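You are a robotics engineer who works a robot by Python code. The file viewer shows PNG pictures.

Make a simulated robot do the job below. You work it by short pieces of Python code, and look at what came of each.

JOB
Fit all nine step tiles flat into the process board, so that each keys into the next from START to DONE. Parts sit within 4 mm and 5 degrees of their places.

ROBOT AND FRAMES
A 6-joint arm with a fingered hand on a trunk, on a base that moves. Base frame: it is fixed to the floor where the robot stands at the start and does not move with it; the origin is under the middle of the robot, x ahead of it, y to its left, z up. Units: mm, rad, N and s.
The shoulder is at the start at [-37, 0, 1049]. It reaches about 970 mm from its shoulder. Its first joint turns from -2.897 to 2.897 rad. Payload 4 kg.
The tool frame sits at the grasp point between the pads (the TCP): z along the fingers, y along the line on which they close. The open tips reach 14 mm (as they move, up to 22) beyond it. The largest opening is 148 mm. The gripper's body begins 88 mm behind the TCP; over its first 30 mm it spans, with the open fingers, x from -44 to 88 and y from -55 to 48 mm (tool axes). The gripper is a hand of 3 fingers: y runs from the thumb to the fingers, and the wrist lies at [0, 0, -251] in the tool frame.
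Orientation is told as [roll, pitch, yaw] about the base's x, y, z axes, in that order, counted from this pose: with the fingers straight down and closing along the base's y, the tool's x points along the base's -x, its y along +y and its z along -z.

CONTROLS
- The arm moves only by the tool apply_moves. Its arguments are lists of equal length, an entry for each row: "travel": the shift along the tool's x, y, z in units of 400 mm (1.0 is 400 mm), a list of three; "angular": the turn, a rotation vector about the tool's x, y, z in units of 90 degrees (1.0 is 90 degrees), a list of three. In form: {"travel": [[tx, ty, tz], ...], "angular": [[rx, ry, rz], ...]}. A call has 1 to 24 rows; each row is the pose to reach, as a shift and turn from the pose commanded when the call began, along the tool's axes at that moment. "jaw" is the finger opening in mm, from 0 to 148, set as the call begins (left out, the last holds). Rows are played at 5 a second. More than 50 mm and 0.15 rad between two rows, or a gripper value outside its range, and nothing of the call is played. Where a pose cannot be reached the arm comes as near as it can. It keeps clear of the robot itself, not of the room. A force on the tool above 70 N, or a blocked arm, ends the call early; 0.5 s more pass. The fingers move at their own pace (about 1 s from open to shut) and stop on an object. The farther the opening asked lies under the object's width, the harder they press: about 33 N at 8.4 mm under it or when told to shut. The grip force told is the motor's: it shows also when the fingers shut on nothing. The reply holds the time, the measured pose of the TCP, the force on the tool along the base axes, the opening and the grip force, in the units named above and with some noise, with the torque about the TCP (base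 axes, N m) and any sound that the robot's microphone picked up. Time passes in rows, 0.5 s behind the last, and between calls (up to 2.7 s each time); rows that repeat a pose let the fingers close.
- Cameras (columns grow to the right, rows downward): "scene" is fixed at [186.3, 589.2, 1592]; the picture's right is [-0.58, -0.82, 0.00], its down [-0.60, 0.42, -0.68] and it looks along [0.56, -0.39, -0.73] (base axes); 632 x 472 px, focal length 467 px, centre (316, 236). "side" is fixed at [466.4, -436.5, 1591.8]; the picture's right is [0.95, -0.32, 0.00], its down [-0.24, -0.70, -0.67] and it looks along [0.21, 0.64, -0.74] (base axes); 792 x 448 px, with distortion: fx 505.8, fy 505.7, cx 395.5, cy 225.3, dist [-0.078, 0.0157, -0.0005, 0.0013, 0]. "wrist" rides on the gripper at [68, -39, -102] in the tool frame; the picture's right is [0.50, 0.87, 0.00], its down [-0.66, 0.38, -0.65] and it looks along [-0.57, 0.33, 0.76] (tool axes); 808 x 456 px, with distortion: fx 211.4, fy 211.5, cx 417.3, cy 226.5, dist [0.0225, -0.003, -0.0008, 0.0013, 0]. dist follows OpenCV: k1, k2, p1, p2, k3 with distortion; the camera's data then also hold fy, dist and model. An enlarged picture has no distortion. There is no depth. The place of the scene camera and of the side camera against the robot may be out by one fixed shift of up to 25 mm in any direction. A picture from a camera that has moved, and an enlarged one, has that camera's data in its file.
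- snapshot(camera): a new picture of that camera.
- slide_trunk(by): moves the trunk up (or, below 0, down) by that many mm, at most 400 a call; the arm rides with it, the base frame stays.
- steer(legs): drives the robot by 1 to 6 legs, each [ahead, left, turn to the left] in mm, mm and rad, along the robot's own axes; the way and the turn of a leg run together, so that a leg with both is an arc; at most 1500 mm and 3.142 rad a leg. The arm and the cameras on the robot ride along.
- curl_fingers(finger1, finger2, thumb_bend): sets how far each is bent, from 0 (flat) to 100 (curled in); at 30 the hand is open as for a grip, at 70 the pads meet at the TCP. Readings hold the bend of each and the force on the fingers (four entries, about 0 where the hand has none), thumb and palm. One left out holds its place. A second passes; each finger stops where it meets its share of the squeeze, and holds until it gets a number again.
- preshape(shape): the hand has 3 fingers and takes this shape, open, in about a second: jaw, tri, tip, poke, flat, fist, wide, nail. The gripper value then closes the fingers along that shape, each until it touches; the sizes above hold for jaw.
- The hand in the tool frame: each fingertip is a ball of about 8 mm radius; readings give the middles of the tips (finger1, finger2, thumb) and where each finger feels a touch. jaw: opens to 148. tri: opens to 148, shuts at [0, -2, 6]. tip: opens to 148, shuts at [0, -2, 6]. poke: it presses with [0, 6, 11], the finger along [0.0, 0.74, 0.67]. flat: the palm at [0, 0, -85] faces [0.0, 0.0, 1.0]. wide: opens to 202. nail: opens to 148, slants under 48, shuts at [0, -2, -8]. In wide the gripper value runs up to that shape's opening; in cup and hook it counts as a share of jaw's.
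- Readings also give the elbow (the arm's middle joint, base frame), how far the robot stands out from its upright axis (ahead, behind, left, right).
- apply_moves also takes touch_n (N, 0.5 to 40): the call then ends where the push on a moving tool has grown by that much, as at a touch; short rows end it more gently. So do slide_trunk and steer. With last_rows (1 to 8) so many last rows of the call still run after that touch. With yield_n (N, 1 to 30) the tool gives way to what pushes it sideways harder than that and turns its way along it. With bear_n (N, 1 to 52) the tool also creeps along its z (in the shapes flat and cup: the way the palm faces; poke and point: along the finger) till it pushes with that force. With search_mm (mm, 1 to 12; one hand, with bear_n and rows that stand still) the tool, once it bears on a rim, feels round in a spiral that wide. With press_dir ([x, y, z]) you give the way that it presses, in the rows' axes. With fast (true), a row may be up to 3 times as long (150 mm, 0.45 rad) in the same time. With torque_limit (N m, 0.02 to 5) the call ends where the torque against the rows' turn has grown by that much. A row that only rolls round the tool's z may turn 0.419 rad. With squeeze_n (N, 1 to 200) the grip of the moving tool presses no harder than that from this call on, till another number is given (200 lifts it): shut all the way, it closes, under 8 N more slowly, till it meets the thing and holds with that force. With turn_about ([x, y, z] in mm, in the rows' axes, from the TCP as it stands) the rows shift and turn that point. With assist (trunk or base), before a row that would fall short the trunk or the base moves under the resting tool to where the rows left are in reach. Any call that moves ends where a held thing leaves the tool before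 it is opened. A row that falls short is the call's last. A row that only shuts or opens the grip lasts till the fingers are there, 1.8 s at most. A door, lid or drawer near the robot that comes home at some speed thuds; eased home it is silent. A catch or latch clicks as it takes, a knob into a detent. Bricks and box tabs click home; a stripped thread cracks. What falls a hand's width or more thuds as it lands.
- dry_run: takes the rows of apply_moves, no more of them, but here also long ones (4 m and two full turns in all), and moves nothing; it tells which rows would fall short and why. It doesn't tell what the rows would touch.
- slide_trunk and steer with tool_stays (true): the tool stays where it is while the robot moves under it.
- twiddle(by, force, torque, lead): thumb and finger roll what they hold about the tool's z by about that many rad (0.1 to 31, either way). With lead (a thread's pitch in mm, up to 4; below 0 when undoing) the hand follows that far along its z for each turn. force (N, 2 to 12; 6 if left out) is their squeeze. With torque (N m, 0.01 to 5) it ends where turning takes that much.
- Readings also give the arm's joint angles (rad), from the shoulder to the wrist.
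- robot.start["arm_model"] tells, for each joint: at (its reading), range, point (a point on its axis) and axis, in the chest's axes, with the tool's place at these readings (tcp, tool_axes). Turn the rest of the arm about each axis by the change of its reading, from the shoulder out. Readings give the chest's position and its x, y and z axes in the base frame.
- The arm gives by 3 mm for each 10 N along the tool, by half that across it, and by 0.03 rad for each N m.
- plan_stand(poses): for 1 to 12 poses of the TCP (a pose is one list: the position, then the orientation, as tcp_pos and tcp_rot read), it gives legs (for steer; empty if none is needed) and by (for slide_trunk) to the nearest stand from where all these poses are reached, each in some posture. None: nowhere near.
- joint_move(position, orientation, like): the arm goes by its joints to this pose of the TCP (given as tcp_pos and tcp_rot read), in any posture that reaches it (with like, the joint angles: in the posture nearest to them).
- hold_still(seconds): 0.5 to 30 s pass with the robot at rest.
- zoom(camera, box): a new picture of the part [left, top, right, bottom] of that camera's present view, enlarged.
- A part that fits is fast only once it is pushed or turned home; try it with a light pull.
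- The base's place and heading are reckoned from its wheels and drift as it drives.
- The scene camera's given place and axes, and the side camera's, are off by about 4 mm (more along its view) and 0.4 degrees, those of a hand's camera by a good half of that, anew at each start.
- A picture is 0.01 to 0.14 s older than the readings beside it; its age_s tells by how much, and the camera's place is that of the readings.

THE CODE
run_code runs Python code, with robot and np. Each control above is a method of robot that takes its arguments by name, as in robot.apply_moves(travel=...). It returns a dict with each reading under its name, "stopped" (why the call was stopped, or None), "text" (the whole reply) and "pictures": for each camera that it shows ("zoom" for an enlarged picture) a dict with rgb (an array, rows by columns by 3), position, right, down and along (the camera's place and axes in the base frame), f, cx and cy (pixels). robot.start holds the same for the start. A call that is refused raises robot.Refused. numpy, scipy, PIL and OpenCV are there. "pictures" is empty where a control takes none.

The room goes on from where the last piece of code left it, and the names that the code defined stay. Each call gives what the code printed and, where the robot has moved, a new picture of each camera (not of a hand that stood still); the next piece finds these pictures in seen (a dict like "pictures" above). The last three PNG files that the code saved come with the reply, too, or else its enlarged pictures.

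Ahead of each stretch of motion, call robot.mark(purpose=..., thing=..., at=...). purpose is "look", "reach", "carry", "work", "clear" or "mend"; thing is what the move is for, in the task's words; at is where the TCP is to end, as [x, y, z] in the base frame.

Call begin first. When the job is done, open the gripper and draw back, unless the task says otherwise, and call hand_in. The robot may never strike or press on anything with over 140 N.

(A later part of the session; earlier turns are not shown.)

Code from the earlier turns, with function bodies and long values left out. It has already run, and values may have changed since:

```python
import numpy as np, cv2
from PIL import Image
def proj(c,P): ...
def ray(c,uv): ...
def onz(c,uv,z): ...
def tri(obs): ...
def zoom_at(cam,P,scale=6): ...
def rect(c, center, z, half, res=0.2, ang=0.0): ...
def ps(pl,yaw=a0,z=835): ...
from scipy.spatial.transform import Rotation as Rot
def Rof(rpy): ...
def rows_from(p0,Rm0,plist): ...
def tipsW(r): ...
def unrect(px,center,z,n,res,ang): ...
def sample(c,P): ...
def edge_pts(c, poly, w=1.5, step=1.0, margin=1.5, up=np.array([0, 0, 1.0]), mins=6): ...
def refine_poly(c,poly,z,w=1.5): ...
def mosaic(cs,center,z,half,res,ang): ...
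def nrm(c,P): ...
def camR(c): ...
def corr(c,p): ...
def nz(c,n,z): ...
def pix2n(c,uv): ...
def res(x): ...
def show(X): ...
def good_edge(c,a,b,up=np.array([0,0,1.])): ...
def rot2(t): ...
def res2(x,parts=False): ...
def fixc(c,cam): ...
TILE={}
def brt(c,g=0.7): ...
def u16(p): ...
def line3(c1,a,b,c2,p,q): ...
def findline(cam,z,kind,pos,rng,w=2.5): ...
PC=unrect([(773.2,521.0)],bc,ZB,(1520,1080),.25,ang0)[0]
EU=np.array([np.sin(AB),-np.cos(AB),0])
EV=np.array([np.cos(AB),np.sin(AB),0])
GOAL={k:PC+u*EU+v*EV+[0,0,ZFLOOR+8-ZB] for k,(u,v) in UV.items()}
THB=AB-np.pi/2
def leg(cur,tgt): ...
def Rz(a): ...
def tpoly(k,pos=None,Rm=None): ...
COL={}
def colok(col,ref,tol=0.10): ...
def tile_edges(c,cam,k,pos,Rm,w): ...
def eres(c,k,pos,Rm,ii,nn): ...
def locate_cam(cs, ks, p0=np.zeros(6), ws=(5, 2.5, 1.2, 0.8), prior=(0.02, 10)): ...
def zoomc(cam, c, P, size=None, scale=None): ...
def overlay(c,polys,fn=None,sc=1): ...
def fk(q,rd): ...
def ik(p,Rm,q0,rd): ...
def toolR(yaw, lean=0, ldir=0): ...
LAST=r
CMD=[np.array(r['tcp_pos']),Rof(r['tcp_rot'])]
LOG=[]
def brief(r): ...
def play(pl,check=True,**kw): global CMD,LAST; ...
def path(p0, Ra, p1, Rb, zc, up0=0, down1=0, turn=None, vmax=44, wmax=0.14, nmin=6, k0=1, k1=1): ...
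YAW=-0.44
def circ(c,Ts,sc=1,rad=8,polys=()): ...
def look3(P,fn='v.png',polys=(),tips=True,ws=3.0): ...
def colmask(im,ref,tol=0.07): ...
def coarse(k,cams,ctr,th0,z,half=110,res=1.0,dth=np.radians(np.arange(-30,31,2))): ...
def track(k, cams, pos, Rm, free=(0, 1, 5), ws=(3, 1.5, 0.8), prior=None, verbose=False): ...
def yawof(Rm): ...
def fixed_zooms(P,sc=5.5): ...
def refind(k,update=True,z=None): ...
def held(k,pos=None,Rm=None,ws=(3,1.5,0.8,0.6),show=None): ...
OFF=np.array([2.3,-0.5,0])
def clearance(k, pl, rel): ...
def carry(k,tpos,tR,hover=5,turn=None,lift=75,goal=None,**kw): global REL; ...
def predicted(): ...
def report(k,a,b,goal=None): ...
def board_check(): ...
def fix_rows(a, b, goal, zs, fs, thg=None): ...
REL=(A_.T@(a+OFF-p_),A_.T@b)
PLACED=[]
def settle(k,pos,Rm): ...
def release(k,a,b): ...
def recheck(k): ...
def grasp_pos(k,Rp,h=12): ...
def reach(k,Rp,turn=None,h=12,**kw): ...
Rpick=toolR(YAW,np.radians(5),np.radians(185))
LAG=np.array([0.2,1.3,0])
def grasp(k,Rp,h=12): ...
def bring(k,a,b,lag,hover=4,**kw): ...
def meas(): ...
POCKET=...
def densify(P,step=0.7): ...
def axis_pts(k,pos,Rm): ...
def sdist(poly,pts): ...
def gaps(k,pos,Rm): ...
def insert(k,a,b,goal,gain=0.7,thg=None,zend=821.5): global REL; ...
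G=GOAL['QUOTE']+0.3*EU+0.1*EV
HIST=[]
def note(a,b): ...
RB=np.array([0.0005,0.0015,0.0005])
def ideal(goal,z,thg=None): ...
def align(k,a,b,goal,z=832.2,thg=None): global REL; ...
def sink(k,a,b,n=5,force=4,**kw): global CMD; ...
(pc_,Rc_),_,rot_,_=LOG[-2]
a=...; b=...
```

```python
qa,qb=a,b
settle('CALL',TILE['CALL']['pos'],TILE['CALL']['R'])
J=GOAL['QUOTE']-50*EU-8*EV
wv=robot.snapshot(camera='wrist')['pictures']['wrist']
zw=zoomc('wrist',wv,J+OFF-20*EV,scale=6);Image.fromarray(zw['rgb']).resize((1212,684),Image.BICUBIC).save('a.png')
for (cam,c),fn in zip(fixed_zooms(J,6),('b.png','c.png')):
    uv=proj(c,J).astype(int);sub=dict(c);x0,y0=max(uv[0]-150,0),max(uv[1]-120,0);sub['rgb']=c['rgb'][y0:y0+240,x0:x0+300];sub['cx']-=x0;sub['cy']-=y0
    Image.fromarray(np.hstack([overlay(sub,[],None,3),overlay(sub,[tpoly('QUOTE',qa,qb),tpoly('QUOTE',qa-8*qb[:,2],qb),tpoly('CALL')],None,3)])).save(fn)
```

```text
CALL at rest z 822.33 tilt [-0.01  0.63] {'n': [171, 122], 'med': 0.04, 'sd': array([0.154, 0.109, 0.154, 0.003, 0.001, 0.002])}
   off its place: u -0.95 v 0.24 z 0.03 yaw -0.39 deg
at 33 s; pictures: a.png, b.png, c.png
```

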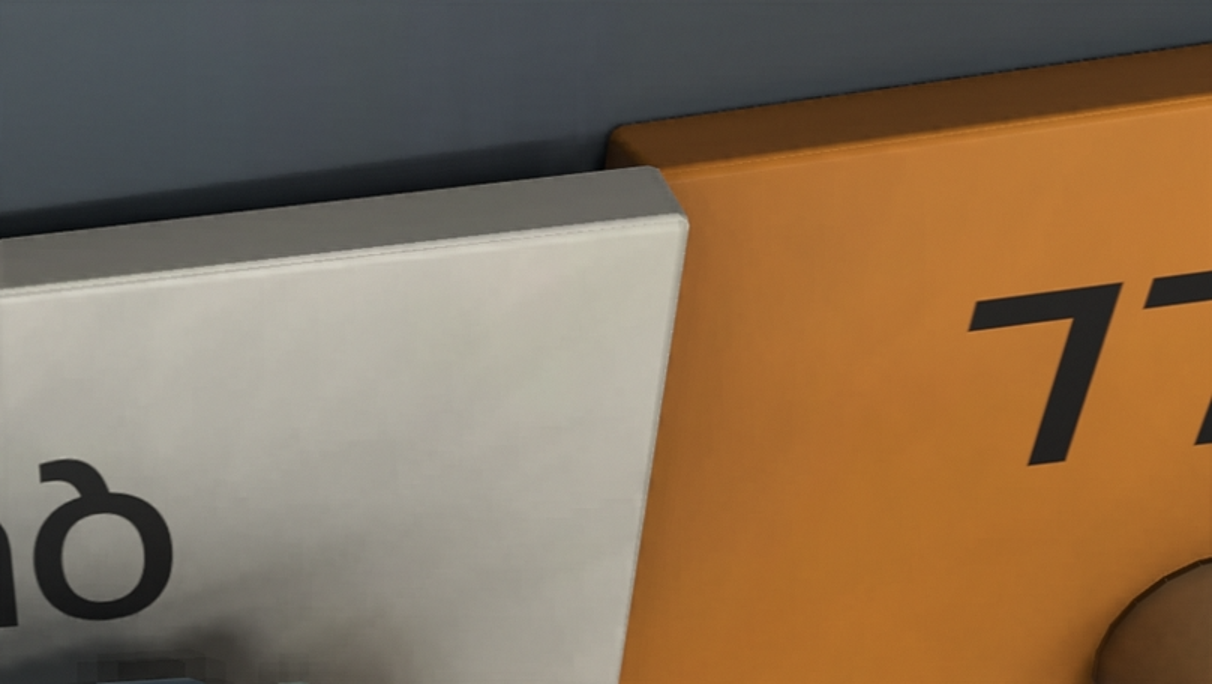

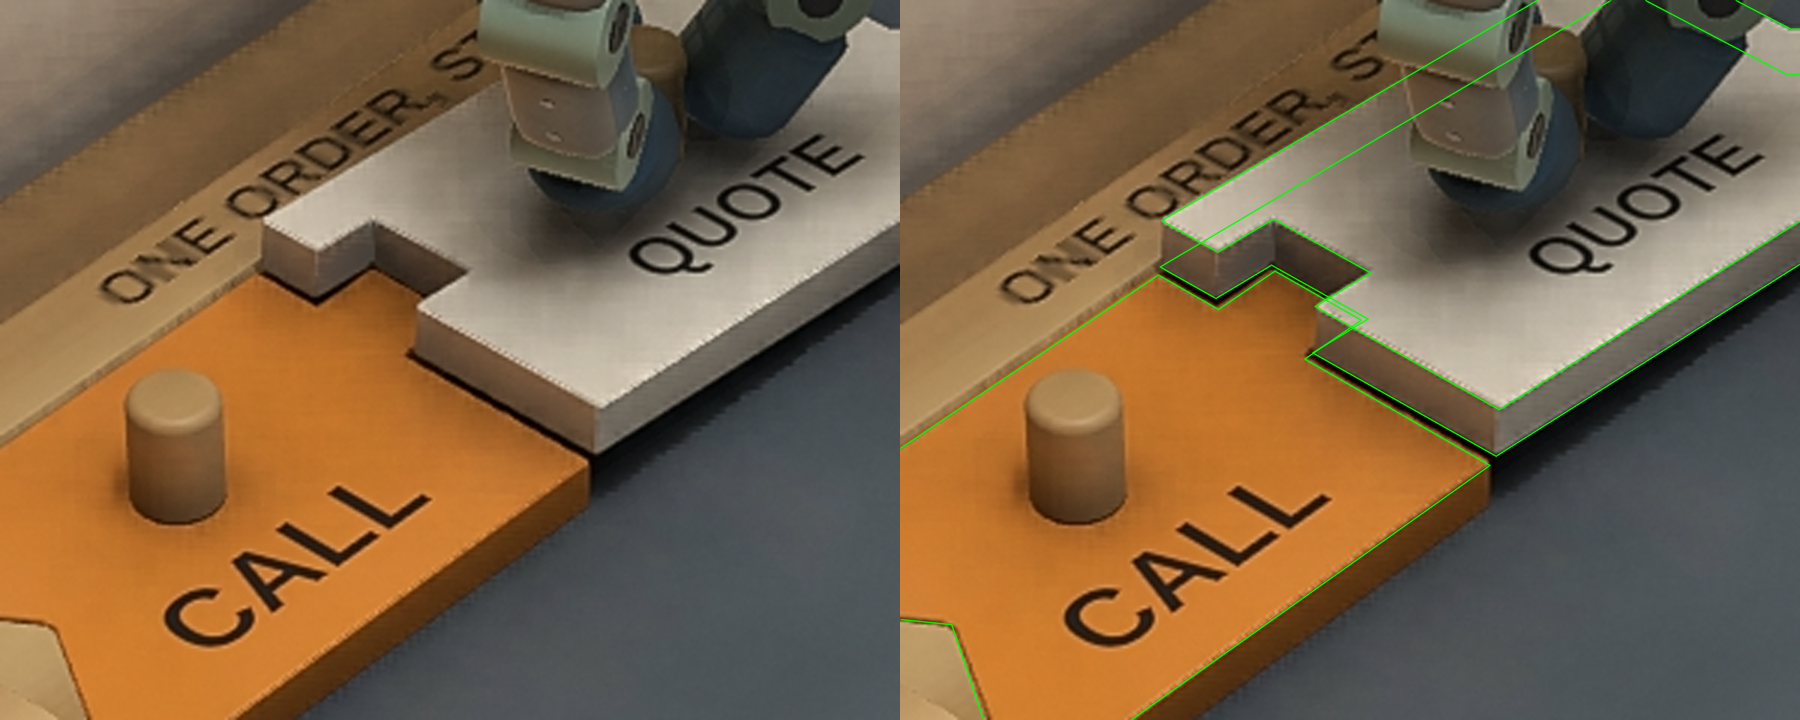

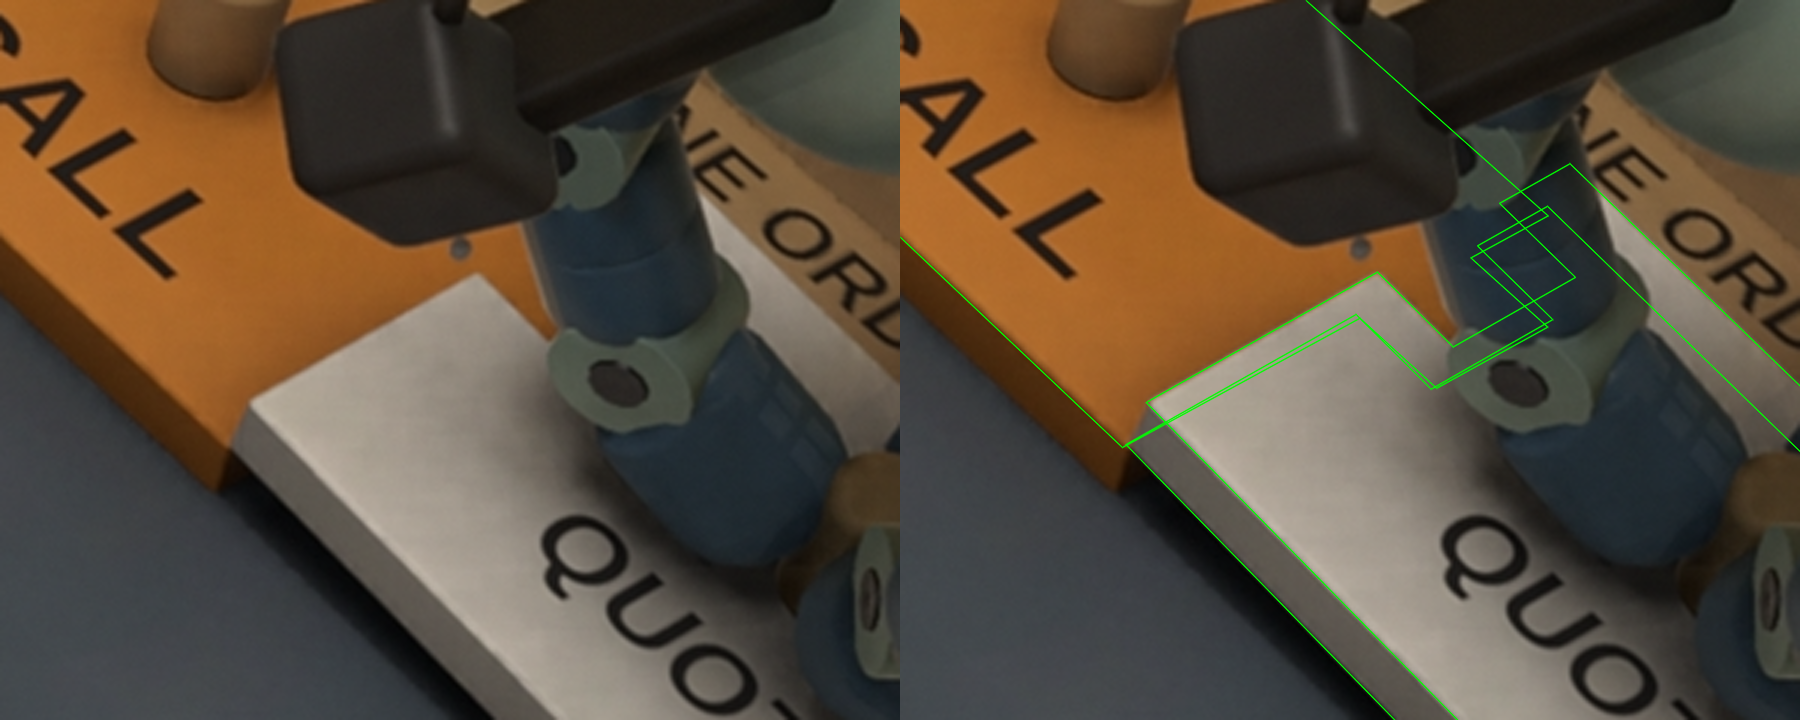

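```python
robot.mark(purpose='mend',thing='QUOTE tile',at=(CMD[0]+[0,0,4.5]).round(0).tolist())
play([(CMD[0]+[0,0,2.5],CMD[1]),(CMD[0]+[0,0,4.6]+1.0*EU+0.2*EV,CMD[1])],check=False)
a,b,cz=held('QUOTE',qa+[0,0,4.6]+1.0*EU,Rot.from_rotvec(Rot.from_matrix(Rz(THB)@qb.T).as_rotvec()*.5).as_matrix()@qb,ws=(5,3,2,1,0.8,0.6));report('QUOTE',a,b)
settle('CALL',TILE['CALL']['pos'],TILE['CALL']['R'])
print(gaps('QUOTE',a,b))
_=look3(a+[0,0,5],polys=[tpoly('QUOTE',a,b),tpoly('CALL')],tips=False)
```

```text
stopped None | t 33.8 tcp [989.1, 11.0, 848.3] [0.044, -0.046, -0.418] F [-0.6, 0.4, -1.4] Tq [0.01, -0.02, -0.01] open 10.5 grip 17.6
   ff [17.6, 17.8, 0.1, 0.1, 14.2, 0.0] tips [[9.7, 5.9, 5.0], [-9.7, 5.6, 5.1], [0.5, -11.8, 5.5]] q [0.117, 1.349, 0.0, 0.52, 0.028, 1.141, -1.073] chest [236.1, -63.0, 1169.8]
    ['touch: [[5.5, 3.9, 4.4], [-6.2, 4.1, 4.3], [0.1, -6.6, 4.6]]', "joints allow a turn about the tool's z of: [4.014, -1.92]"]
   meas-cmd [-0.77 -1.74  0.25] [-0.0027  0.0006  0.0004]
QUOTE pos [985.65  13.09 831.62] yaw -76.35 tilt(up xy, deg) [ 0.04 -1.05] {'n': [180, 168], 'med': 0.053, 'sd': array([0.108, 0.086, 0.112, 0.002, 0.002, 0.002])}
   off its place: u 0.62 v 0.43 z 9.32 yaw 0.23 deg
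CALL at rest z 822.16 tilt [0.03 0.32] {'n': [153, 126], 'med': 0.031, 'sd': array([0.117, 0.143, 0.129, 0.005, 0.002, 0.004])}
   off its place: u -0.51 v 0.40 z -0.14 yaw -0.23 deg
{'rim': 0.42, 'CALL': 0.85}
at 34 s; pictures: scene, wrist, side, v.png
```

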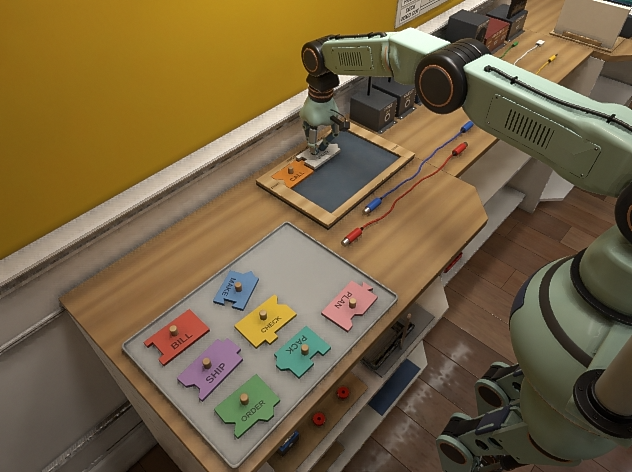

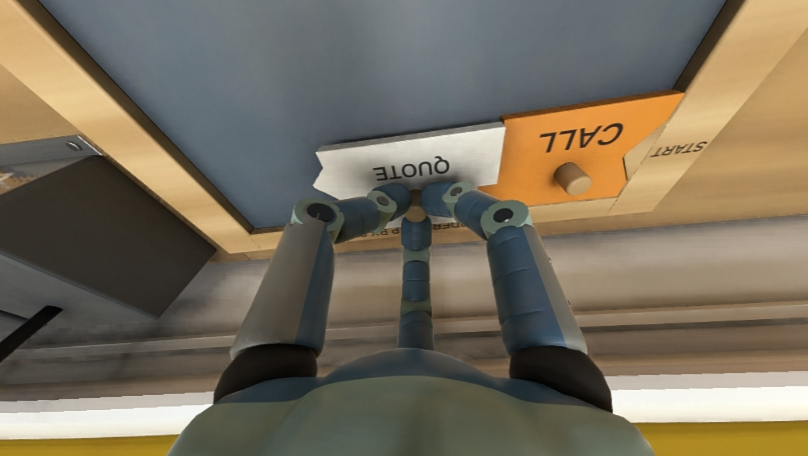

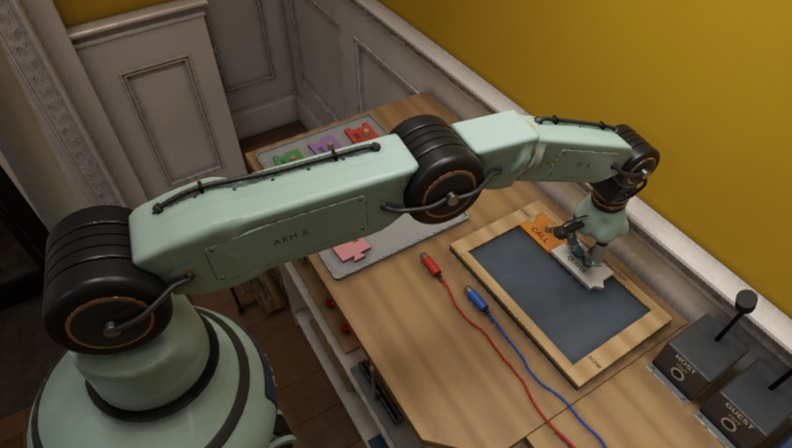

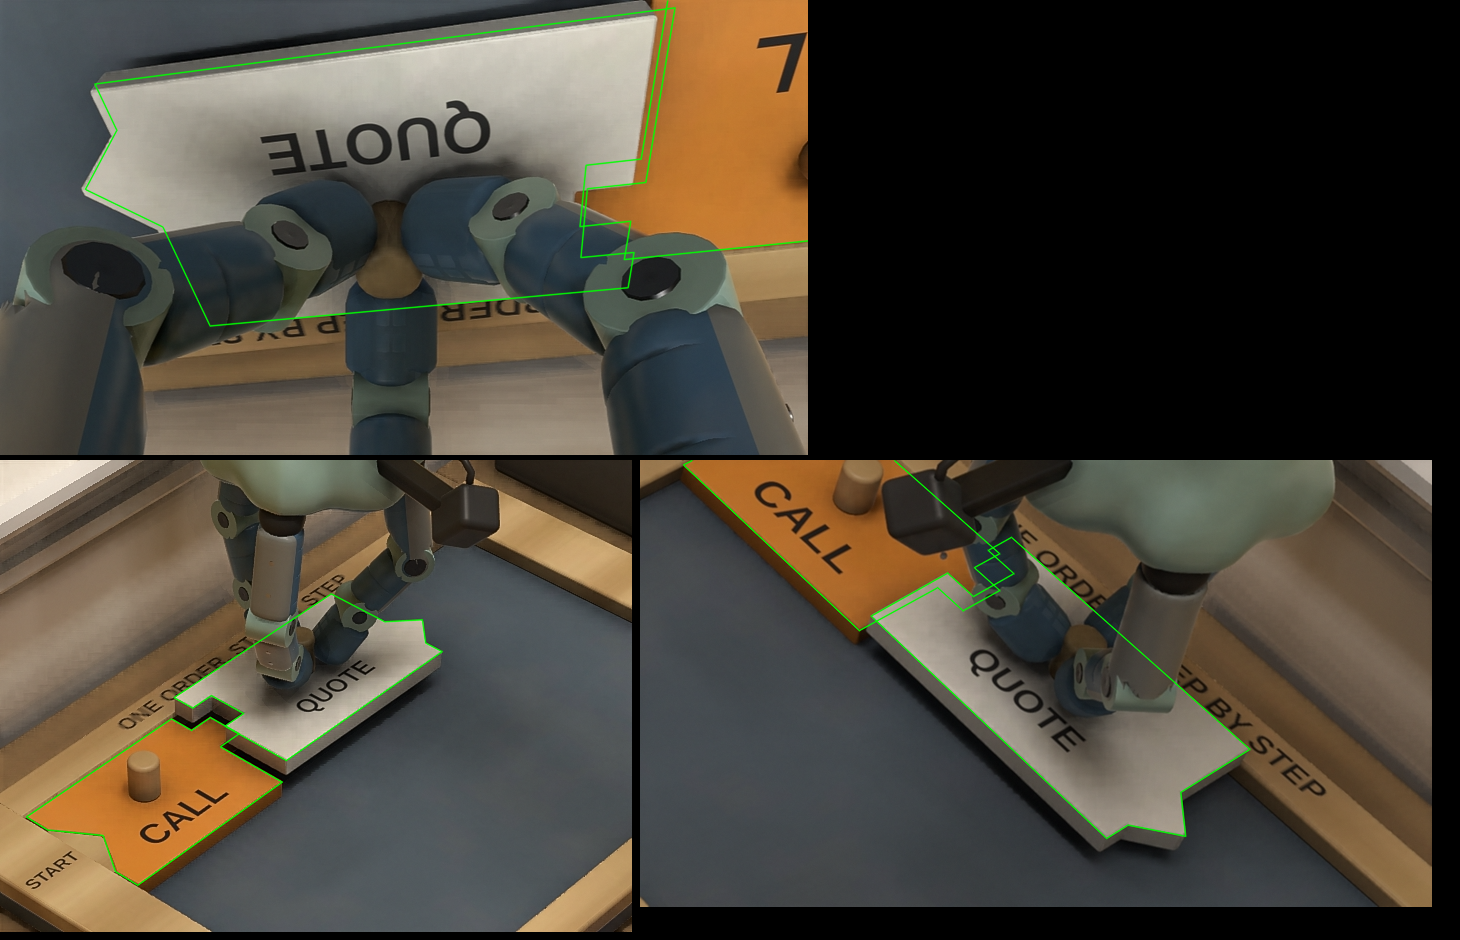

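```python
a,b=sink('QUOTE',a,b,n=5,force=4)
_=look3(a+[0,0,5],polys=[tpoly('QUOTE',a,b),tpoly('CALL')],tips=False)
```

```text
stopped None | t 35.1 tcp [990.4, 11.0, 840.4] [0.044, -0.046, -0.418] F [-1.0, 1.0, 0.1] Tq [0.0, 0.0, -0.01] open 10.5 grip 17.9
   ff [17.6, 17.9, 0.0, 0.0, 14.1, 0.1] tips [[9.7, 5.9, 5.0], [-9.7, 5.6, 5.1], [0.5, -11.8, 5.5]] q [0.117, 1.368, 0.0, 0.501, 0.028, 1.14, -1.073] chest [236.2, -63.0, 1169.8]
    ['mean force: [-0.12, 0.06, -0.57]', 'touch: [[5.8, 4.0, 4.9], [-5.7, 4.1, 5.3], [0.0, -7.0, 4.7]]', "joints allow a turn about the tool's z of: [4.014, -1.92]"]
   meas-cmd [ 0.53 -1.74 -7.65] [-0.0027  0.0006  0.0004]
QUOTE pos [985.92  13.1  823.6 ] yaw -76.32 tilt(up xy, deg) [ 0.13 -0.99] {'n': [176, 168], 'med': 0.045, 'sd': array([0.098, 0.077, 0.102, 0.002, 0.001, 0.002])}
   off its place: u 0.67 v 0.69 z 1.30 yaw 0.27 deg
   gaps {'rim': 0.14, 'CALL': 0.64}
at 35 s; pictures: scene, wrist, side, v.png
```

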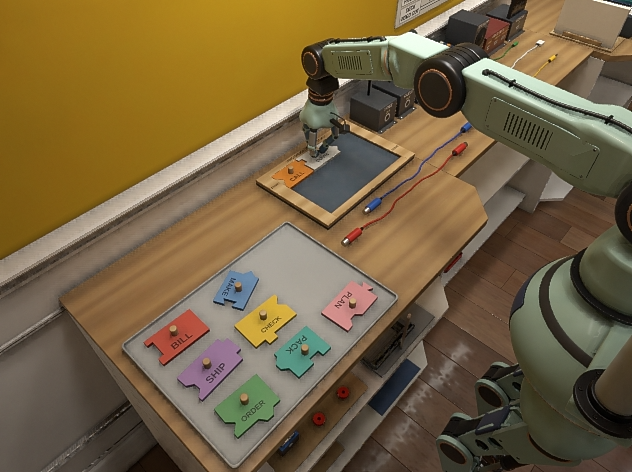

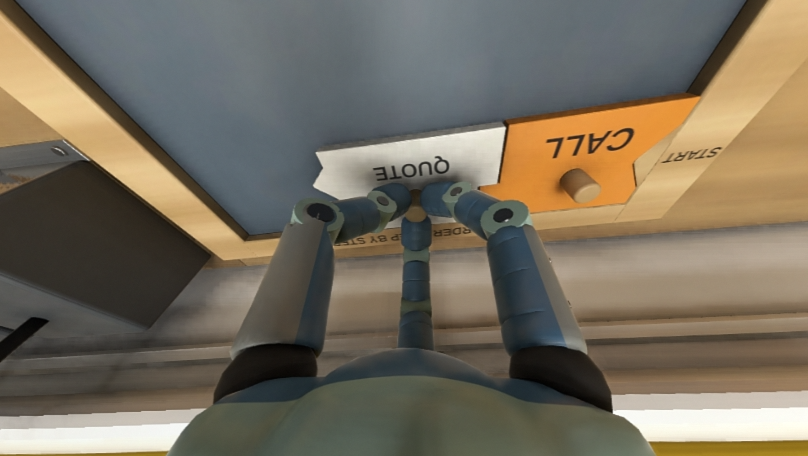

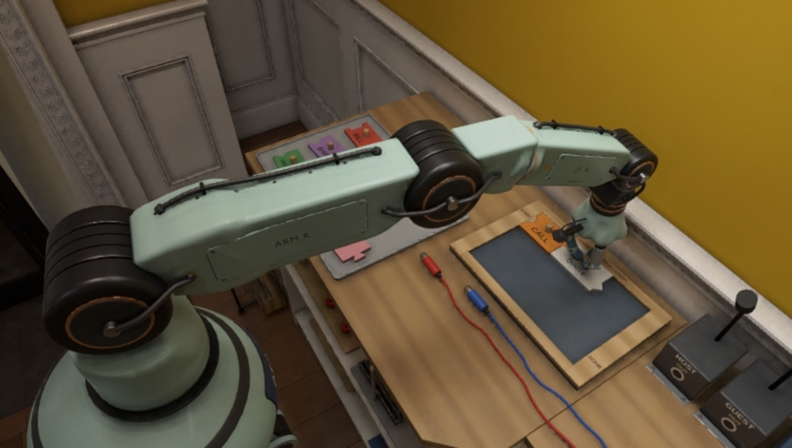

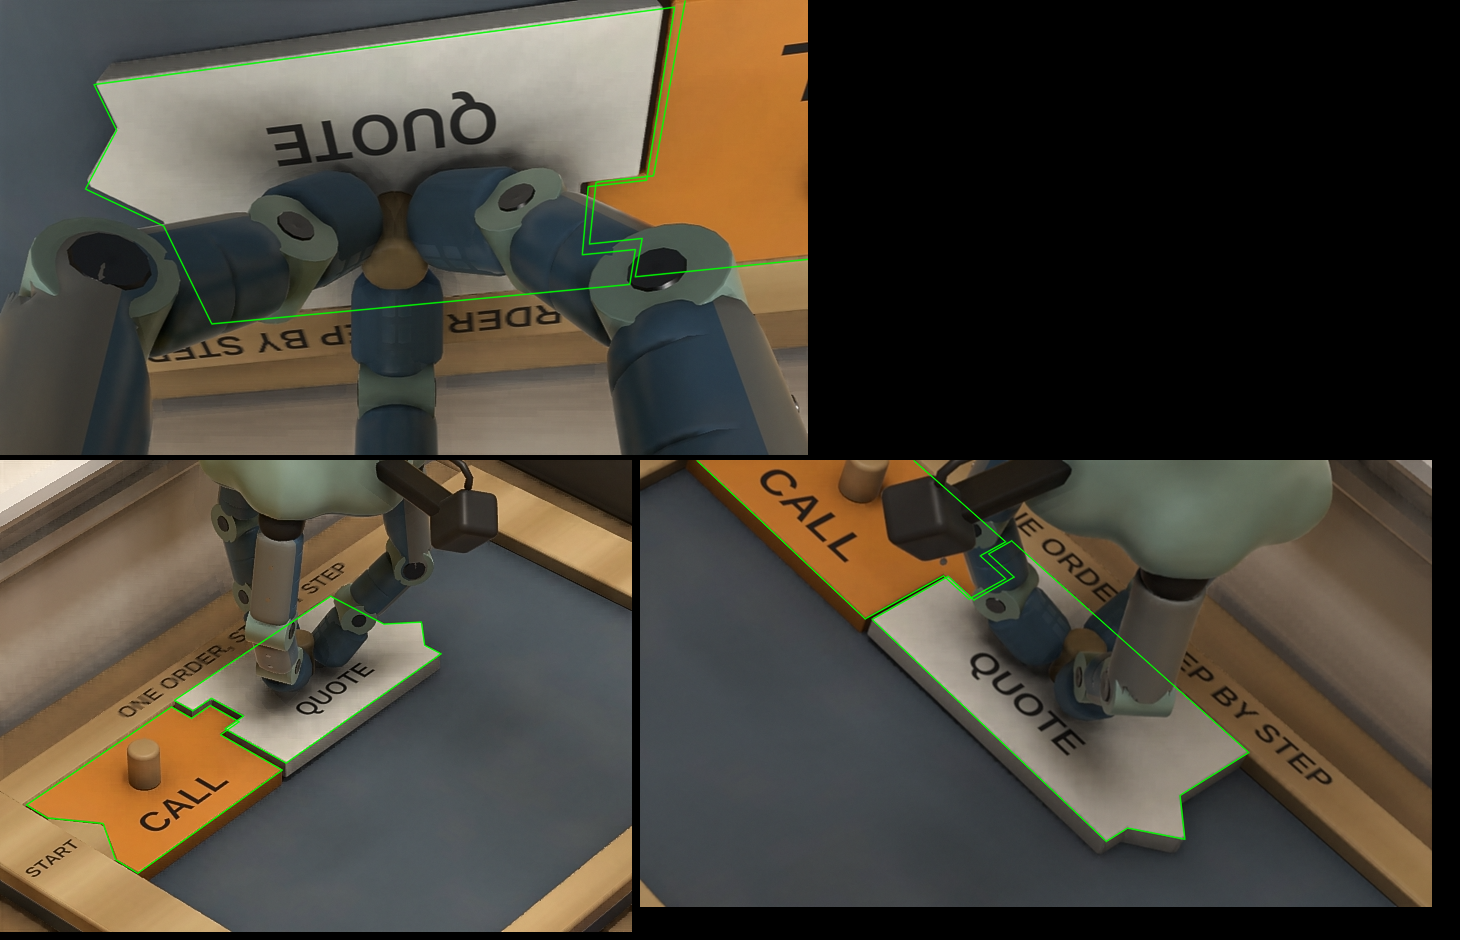

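```python
def seat(k,a,b,goal,zend=821.9):
    global REL
    p_,A_=meas();REL=(A_.T@(a+OFF-p_),A_.T@b)
    d=np.r_[(goal-a)[:2],zend-a[2]]
    robot.mark(purpose='work',thing=k+' tile',at=(CMD[0]+d).round(0).tolist())
    play([(CMD[0]+d*np.array([.7,.7,.4]),CMD[1]),(CMD[0]+d,CMD[1])],touch_n=6,check=False)
    pa=a+d;pa[2]=max(pa[2],822.3)
    a,b,cz=held(k,pa,Rz(yawof(b)));report(k,a,b);return a,b
a,b=seat('QUOTE',a,b,GOAL['QUOTE']-1.2*EU+0.5*EV)
assert a[2]<823
release('QUOTE',a,b);qa,qb=a,b
assert recheck('ORDER')
Rpick=toolR(YAW-0.12,np.radians(9),np.radians(174))
q,e=ik(GOAL['ORDER']+[4,0,17],Rz(np.radians(4.7))@Rpick,LAST['joint angles'],LAST);print('place posture',q,e)
q,e=ik(grasp_pos('ORDER',Rpick),Rpick,LAST['joint angles'],LAST);print('pick posture',q,e)
```

```text
stopped None | t 35.9 tcp [989.2, 12.8, 839.2] [0.046, -0.047, -0.419] F [0.9, -0.2, 1.5] Tq [0.0, 0.01, -0.03] open 10.5 grip 17.9
   ff [17.3, 18.1, 0.1, 0.0, 14.1, 0.0] tips [[9.7, 5.9, 5.0], [-9.7, 5.6, 5.1], [0.5, -11.8, 5.5]] q [0.115, 1.363, 0.0, 0.518, 0.026, 1.127, -1.072] chest [236.0, -63.0, 1169.9]
    ['touch: [[6.1, 3.1, 4.8], [-5.9, 4.0, 5.1], [0.4, -6.6, 5.0]]', "joints allow a turn about the tool's z of: [4.014, -1.92]"]
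   meas-cmd [-0.05 -1.72  0.87] [-0.0013 -0.0011 -0.0005]
QUOTE pos [984.83  14.69 822.48] yaw -76.1 tilt(up xy, deg) [-0.16 -0.03] {'n': [177, 168], 'med': 0.047, 'sd': array([0.09 , 0.069, 0.101, 0.002, 0.001, 0.002])}
   off its place: u -1.12 v -0.00 z 0.18 yaw 0.49 deg
stopped None | t 38.3 tcp [990.2, 12.8, 861.4] [0.046, -0.047, -0.419] F [0.4, 0.4, 0.5] Tq [-0.05, 0.01, 0.02] open 34.2 grip 0.1
   ff [0.1, 0.0, 0.0, 0.1, 0.0, 0.0] tips [[21.9, 13.6, 5.1], [-21.9, 13.6, 6.0], [0.1, -24.9, 5.9]] q [0.115, 1.316, 0.0, 0.553, 0.026, 1.141, -1.072] chest [236.0, -63.0, 1169.9]
    ["joints allow a turn about the tool's z of: [4.014, -1.92]"]
   meas-cmd [ 0.95 -1.72  1.07] [-0.0013 -0.0011 -0.0005]
ORDER recheck [0.04 0.01 0.  ] 0.05 {'n': [172, 57], 'med': 0.043, 'sd': array([0.048, 0.057, 0.001])} OK
place posture [ 0.24    1.3428  0.      0.5696  0.0215  1.0038 -1.1341] 1.686683513516903e-13
pick posture [-0.9939  1.01    0.      1.4018 -0.3396  0.6776  0.4519] 3.603513435780763e-13
at 38 s; pictures: scene, wrist, side, 315_zoom.png, 318_zoom.png, 319_zoom.png
```

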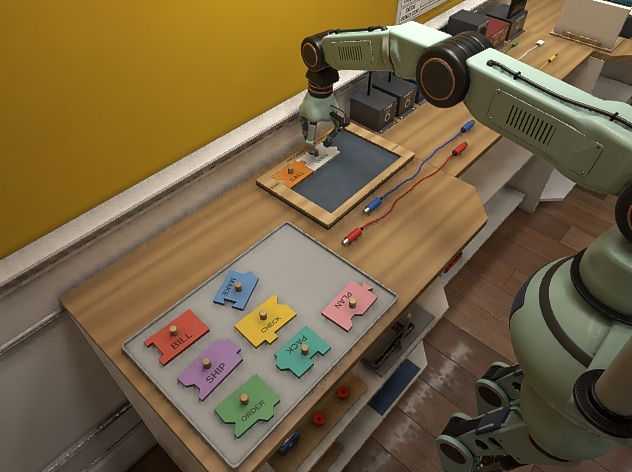

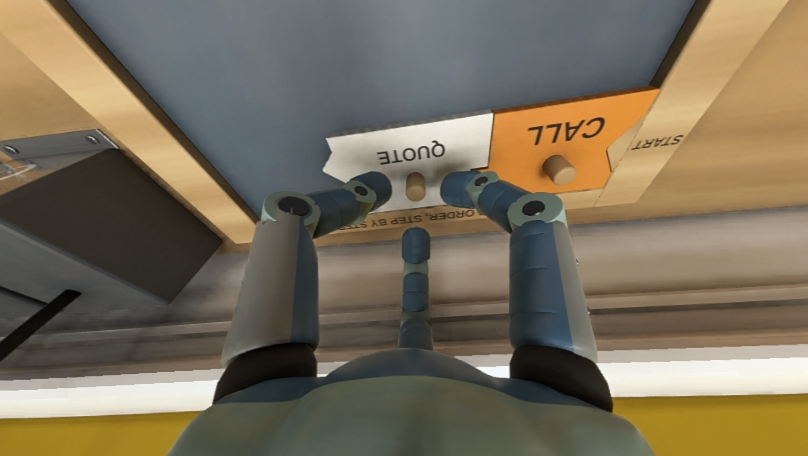

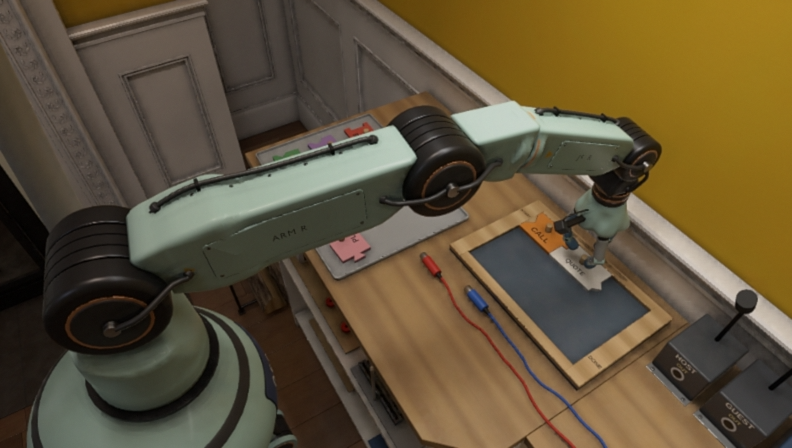

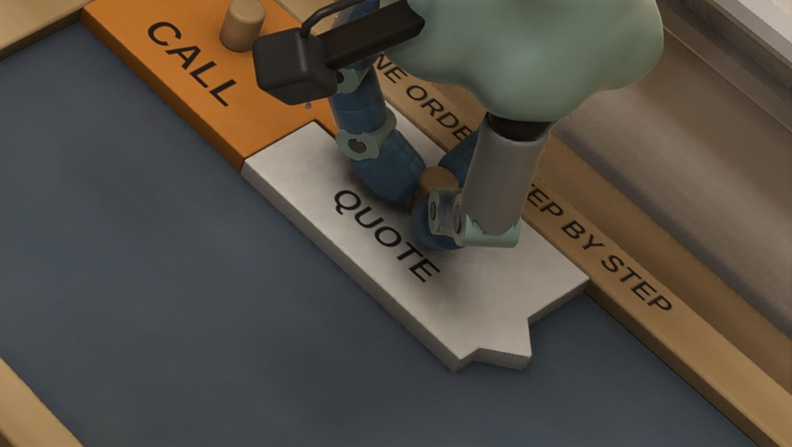

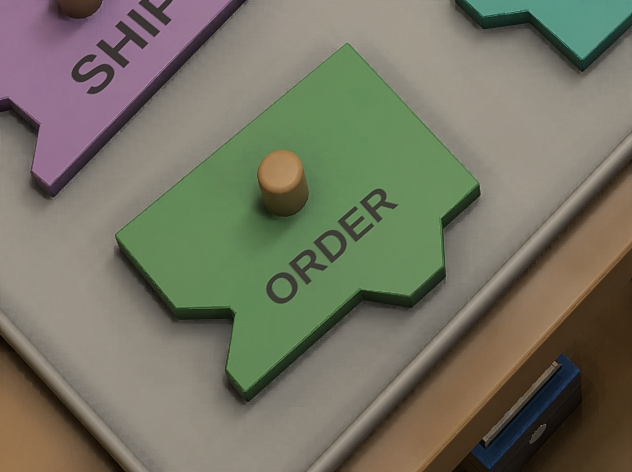

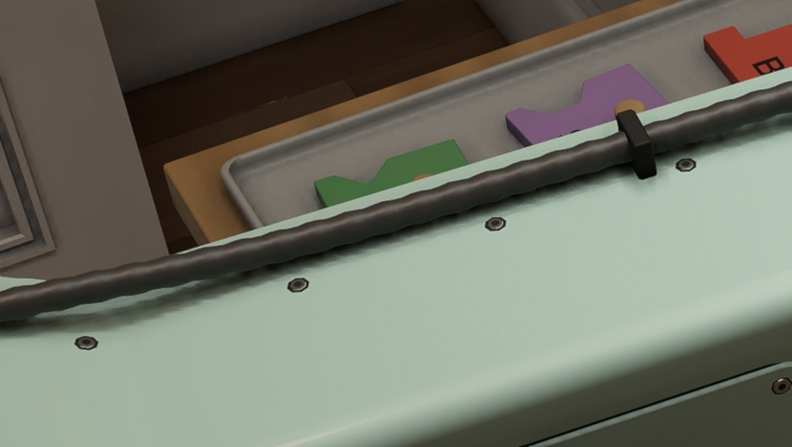

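```python
LAG=np.array([0.0,1.6,-0.3])
r=reach('ORDER',Rpick,h=12.5)
settle('QUOTE',qa,qb);settle('CALL',TILE['CALL']['pos'],TILE['CALL']['R'])
ok=recheck('ORDER')
P=TILE['ORDER']['pos'];_=look3(P+[0,0,15],polys=[tpoly('ORDER')])
```

```text
20 rows, top 891.0
stopped None | t 42.7 tcp [513.4, 492.1, 854.7] [0.067, -0.139, -0.562] F [0.3, 0.5, 0.1] Tq [-0.04, -0.02, 0.0] open 34.2 grip 0.1
   ff [0.1, 0.0, 0.0, 0.0, 0.0, 0.0] tips [[21.9, 13.6, 5.1], [-21.9, 13.6, 6.0], [0.1, -24.9, 5.9]] q [-0.997, 0.963, 0.0, 1.424, -0.328, 0.702, 0.438] chest [236.2, -63.0, 1169.9]
    ["joints allow a turn about the tool's z of: [2.443, -3.316]"]
   meas-cmd [-1.08 -1.64  0.02] [-0.0011  0.003   0.0026]
QUOTE at rest z 822.47 tilt [-0.1  -0.02] {'n': [207, 232], 'med': 0.03, 'sd': array([0.069, 0.051, 0.075, 0.001, 0.001, 0.001])}
   off its place: u -1.14 v -0.09 z 0.17 yaw 0.45 deg
CALL at rest z 822.56 tilt [ 0.19 -0.1 ] {'n': [180, 194], 'med': 0.041, 'sd': array([0.091, 0.071, 0.104, 0.002, 0.001, 0.002])}
   off its place: u -0.18 v -0.01 z 0.26 yaw 0.20 deg
ORDER recheck [-0.02 -0.05  0.  ] 0.03 {'n': [23, 84], 'med': 0.071, 'sd': array([0.14 , 0.072, 0.003])} NOT WHERE IT WAS
at 43 s; pictures: scene, wrist, side, v.png
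```

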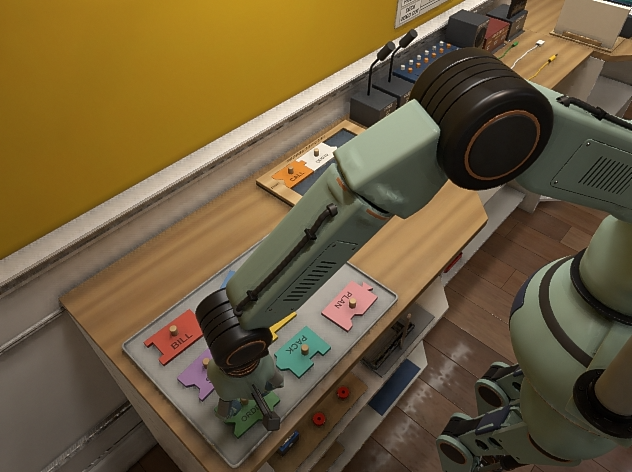

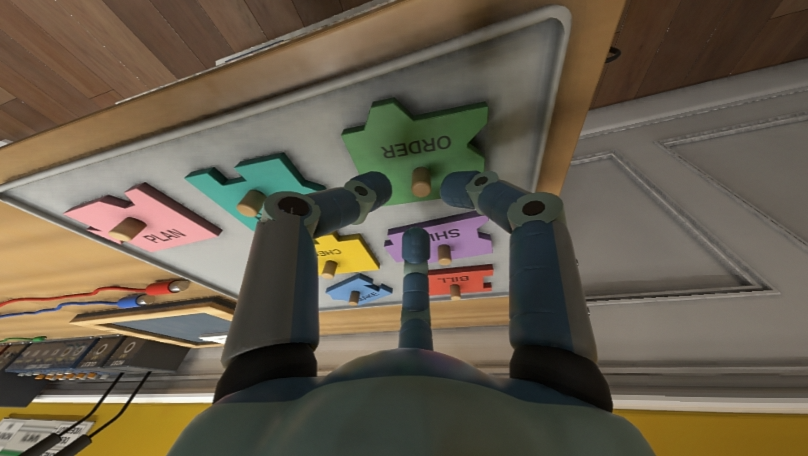

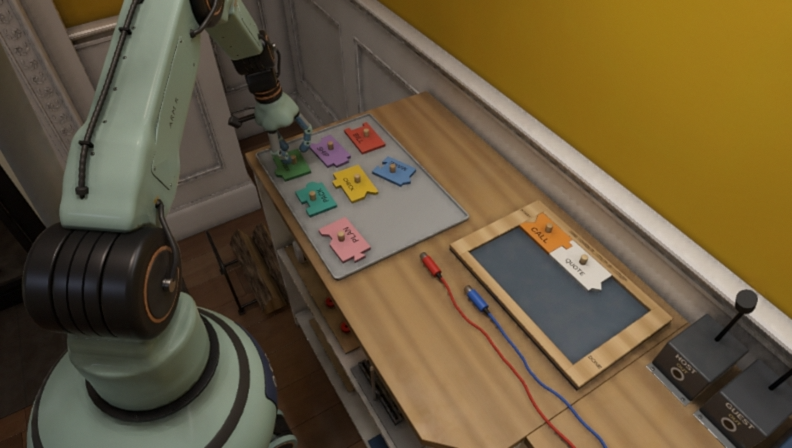

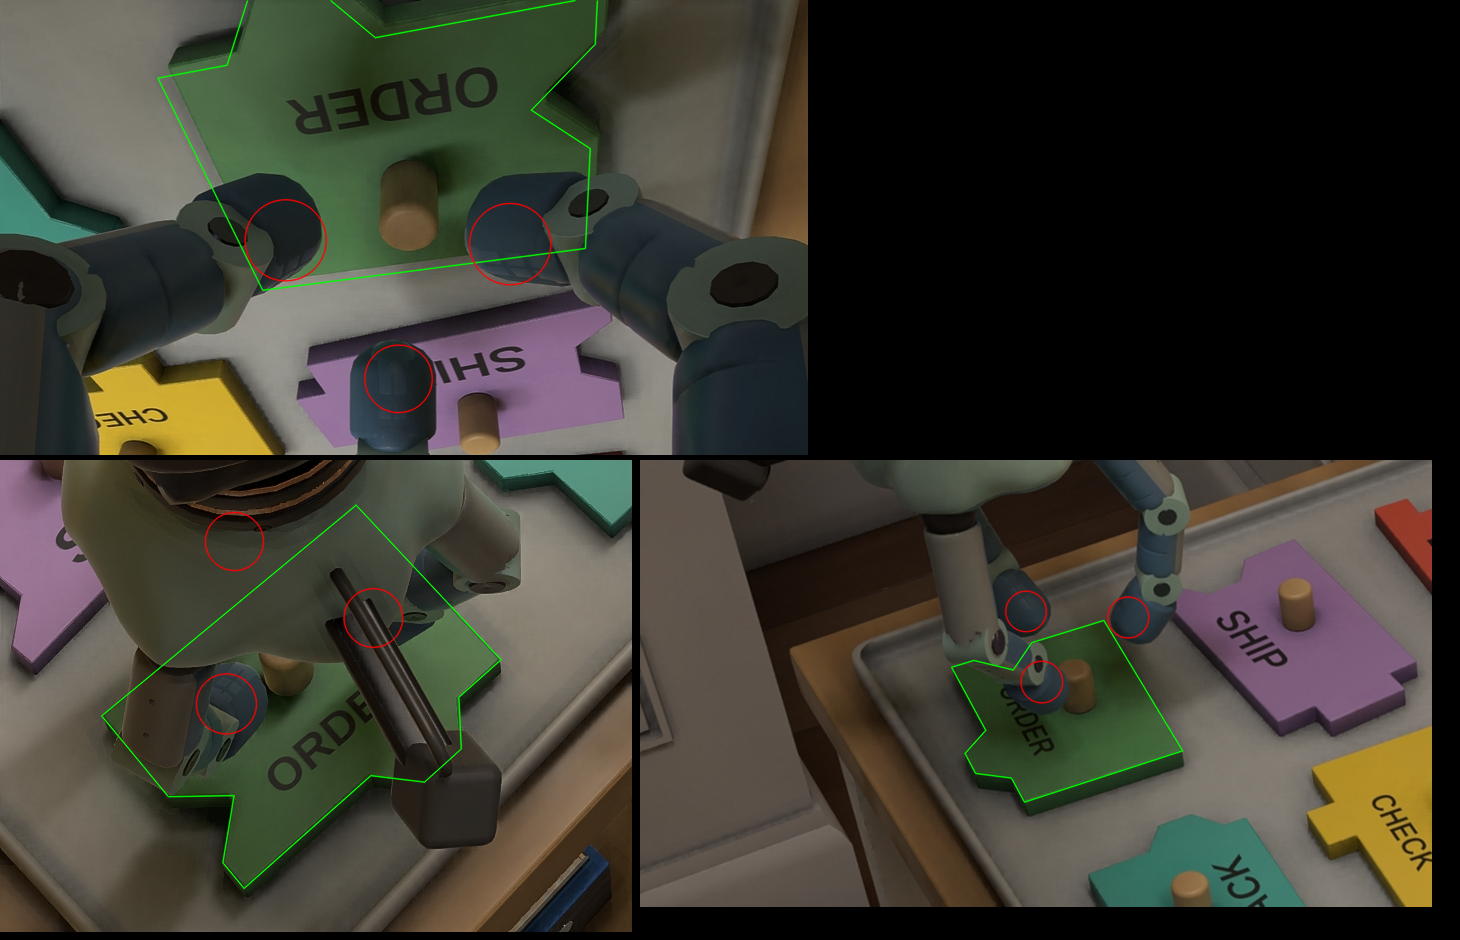

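```python
def colok(col,ref,tol=0.10,lo=0.62):
    a=(col+8)/np.linalg.norm(col+8);b=(ref+8)/np.linalg.norm(ref+8);g=np.linalg.norm(col)/np.linalg.norm(ref)
    return np.linalg.norm(a-b)<tol and lo<g<1.5
def tile_edges(c,cam,k,pos,Rm,w):
    poly=tpoly(k,pos,Rm);up=Rm[:,2];n=len(poly)
    ok=[good_edge(c,poly[i],poly[(i+1)%n],up) for i in range(n)]
    E=[e for e in edge_pts(c,poly,w=w,step=1.5,up=up,mins=6 if w<=1.5 else 8) if ok[e[0]] and colok(e[5],COL[k][cam],lo=0.45 if w<=1.5 else 0.58)]
    if not E: return np.zeros(0,int),np.zeros((0,3))
    return np.array([e[0] for e in E]),pix2n(c,[e[2] for e in E])
CAMT=np.array([68.,-39,-102])
def wrist_off(k,pos=None,Rm=None):
    # where the wrist camera puts the tile in the robot's frame, against the fixed cameras (reading noise taken out)
    pos=TILE[k]['pos'] if pos is None else pos;Rm=TILE[k]['R'] if Rm is None else Rm
    wv=robot.snapshot(camera='wrist')['pictures']['wrist'];zw=zoomc('wrist',wv,tpoly(k,pos+OFF,Rm))
    p,A=meas();zw['position']=p+A@CAMT
    a,b,inf=track(k,[('wrist',zw)],pos+OFF,Rm,free=(0,1,2,5),ws=(4,2,1,0.6))
    print('   wrist says offset',(a-pos).round(2),'knob base in tool',(A.T@(a-p)).round(2),inf);return a-pos
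print(recheck('ORDER'))
o=wrist_off('ORDER')
OFFP=np.array([0.8,1.2,0])
a,b=grasp('ORDER',Rpick,h=12.5)
wrist_off('ORDER',a,b)
```

```text
ORDER recheck [-0.03 -0.07  0.  ] 0.01 {'n': [68, 126], 'med': 0.07, 'sd': array([0.062, 0.065, 0.002])} OK
True
   wrist says offset [ 3.31  1.49 -1.41] knob base in tool [ 5.94  0.64 41.87] {'n': [115], 'med': 0.065, 'sd': array([0.187, 0.131, 0.249, 0.003])}
stopped None | t 43.7 tcp [512.2, 494.7, 832.9] [0.067, -0.14, -0.56] F [0.0, 0.6, 0.0] Tq [0.03, 0.01, 0.01] open 34.2 grip 0.0
   ff [0.0, 0.1, 0.1, 0.0, 0.0, 0.0] tips [[21.9, 13.6, 5.1], [-21.9, 13.6, 6.0], [0.1, -24.9, 5.9]] q [-0.998, 1.011, 0.0, 1.4, -0.339, 0.679, 0.45] chest [236.1, -62.9, 1169.8]
    ["joints allow a turn about the tool's z of: [2.443, -3.491]"]
   meas-cmd [-0.75 -2.06  0.52] [-0.0016  0.0022  0.0046]
   tips over tile [[-11.2, 24.1, 11.5], [25.7, 1.0, 16.7], [-12.9, -20.1, 11.2]]
stopped None | t 45.2 tcp [513.4, 496.5, 831.6] [0.07, -0.139, -0.563] F [0.0, 0.2, -0.1] Tq [0.03, 0.02, -0.01] open 7.4 grip 12.5
   ff [13.4, 12.6, 0.0, 0.0, 13.3, 0.1] tips [[11.7, 7.0, 5.9], [-11.3, 5.9, 6.1], [0.3, -9.7, 5.7]] q [-0.998, 1.014, 0.0, 1.396, -0.337, 0.681, 0.449] chest [236.1, -63.0, 1169.8]
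    ['mean force: [0.05, 0.13, 0.24]', 'touch: [[6.8, 5.0, 6.2], [-6.2, 5.1, 4.2], [0.3, -4.7, 6.6]]', "joints allow a turn about the tool's z of: [2.443, -3.491]"]
   meas-cmd [ 0.45 -0.26 -0.78] [0.0014 0.0014 0.002 ]
ORDER pos [512.94 496.22 814.59] yaw -79.51 tilt(up xy, deg) [-0.59  0.03] {'n': [37, 100], 'med': 0.043, 'sd': array([0.077, 0.186, 0.16 , 0.001, 0.003, 0.002])}
   tips - knob [ 1.7  1.2 11.2]
   wrist says offset [ 2.22  0.5  -0.54] knob base in tool [ 1.55  1.19 18.73] {'n': [107], 'med': 0.07, 'sd': array([0.189, 0.133, 0.218, 0.003])}
at 45 s; pictures: scene, wrist, side, 341_zoom.png, 342_zoom.png, 344_zoom.png
```

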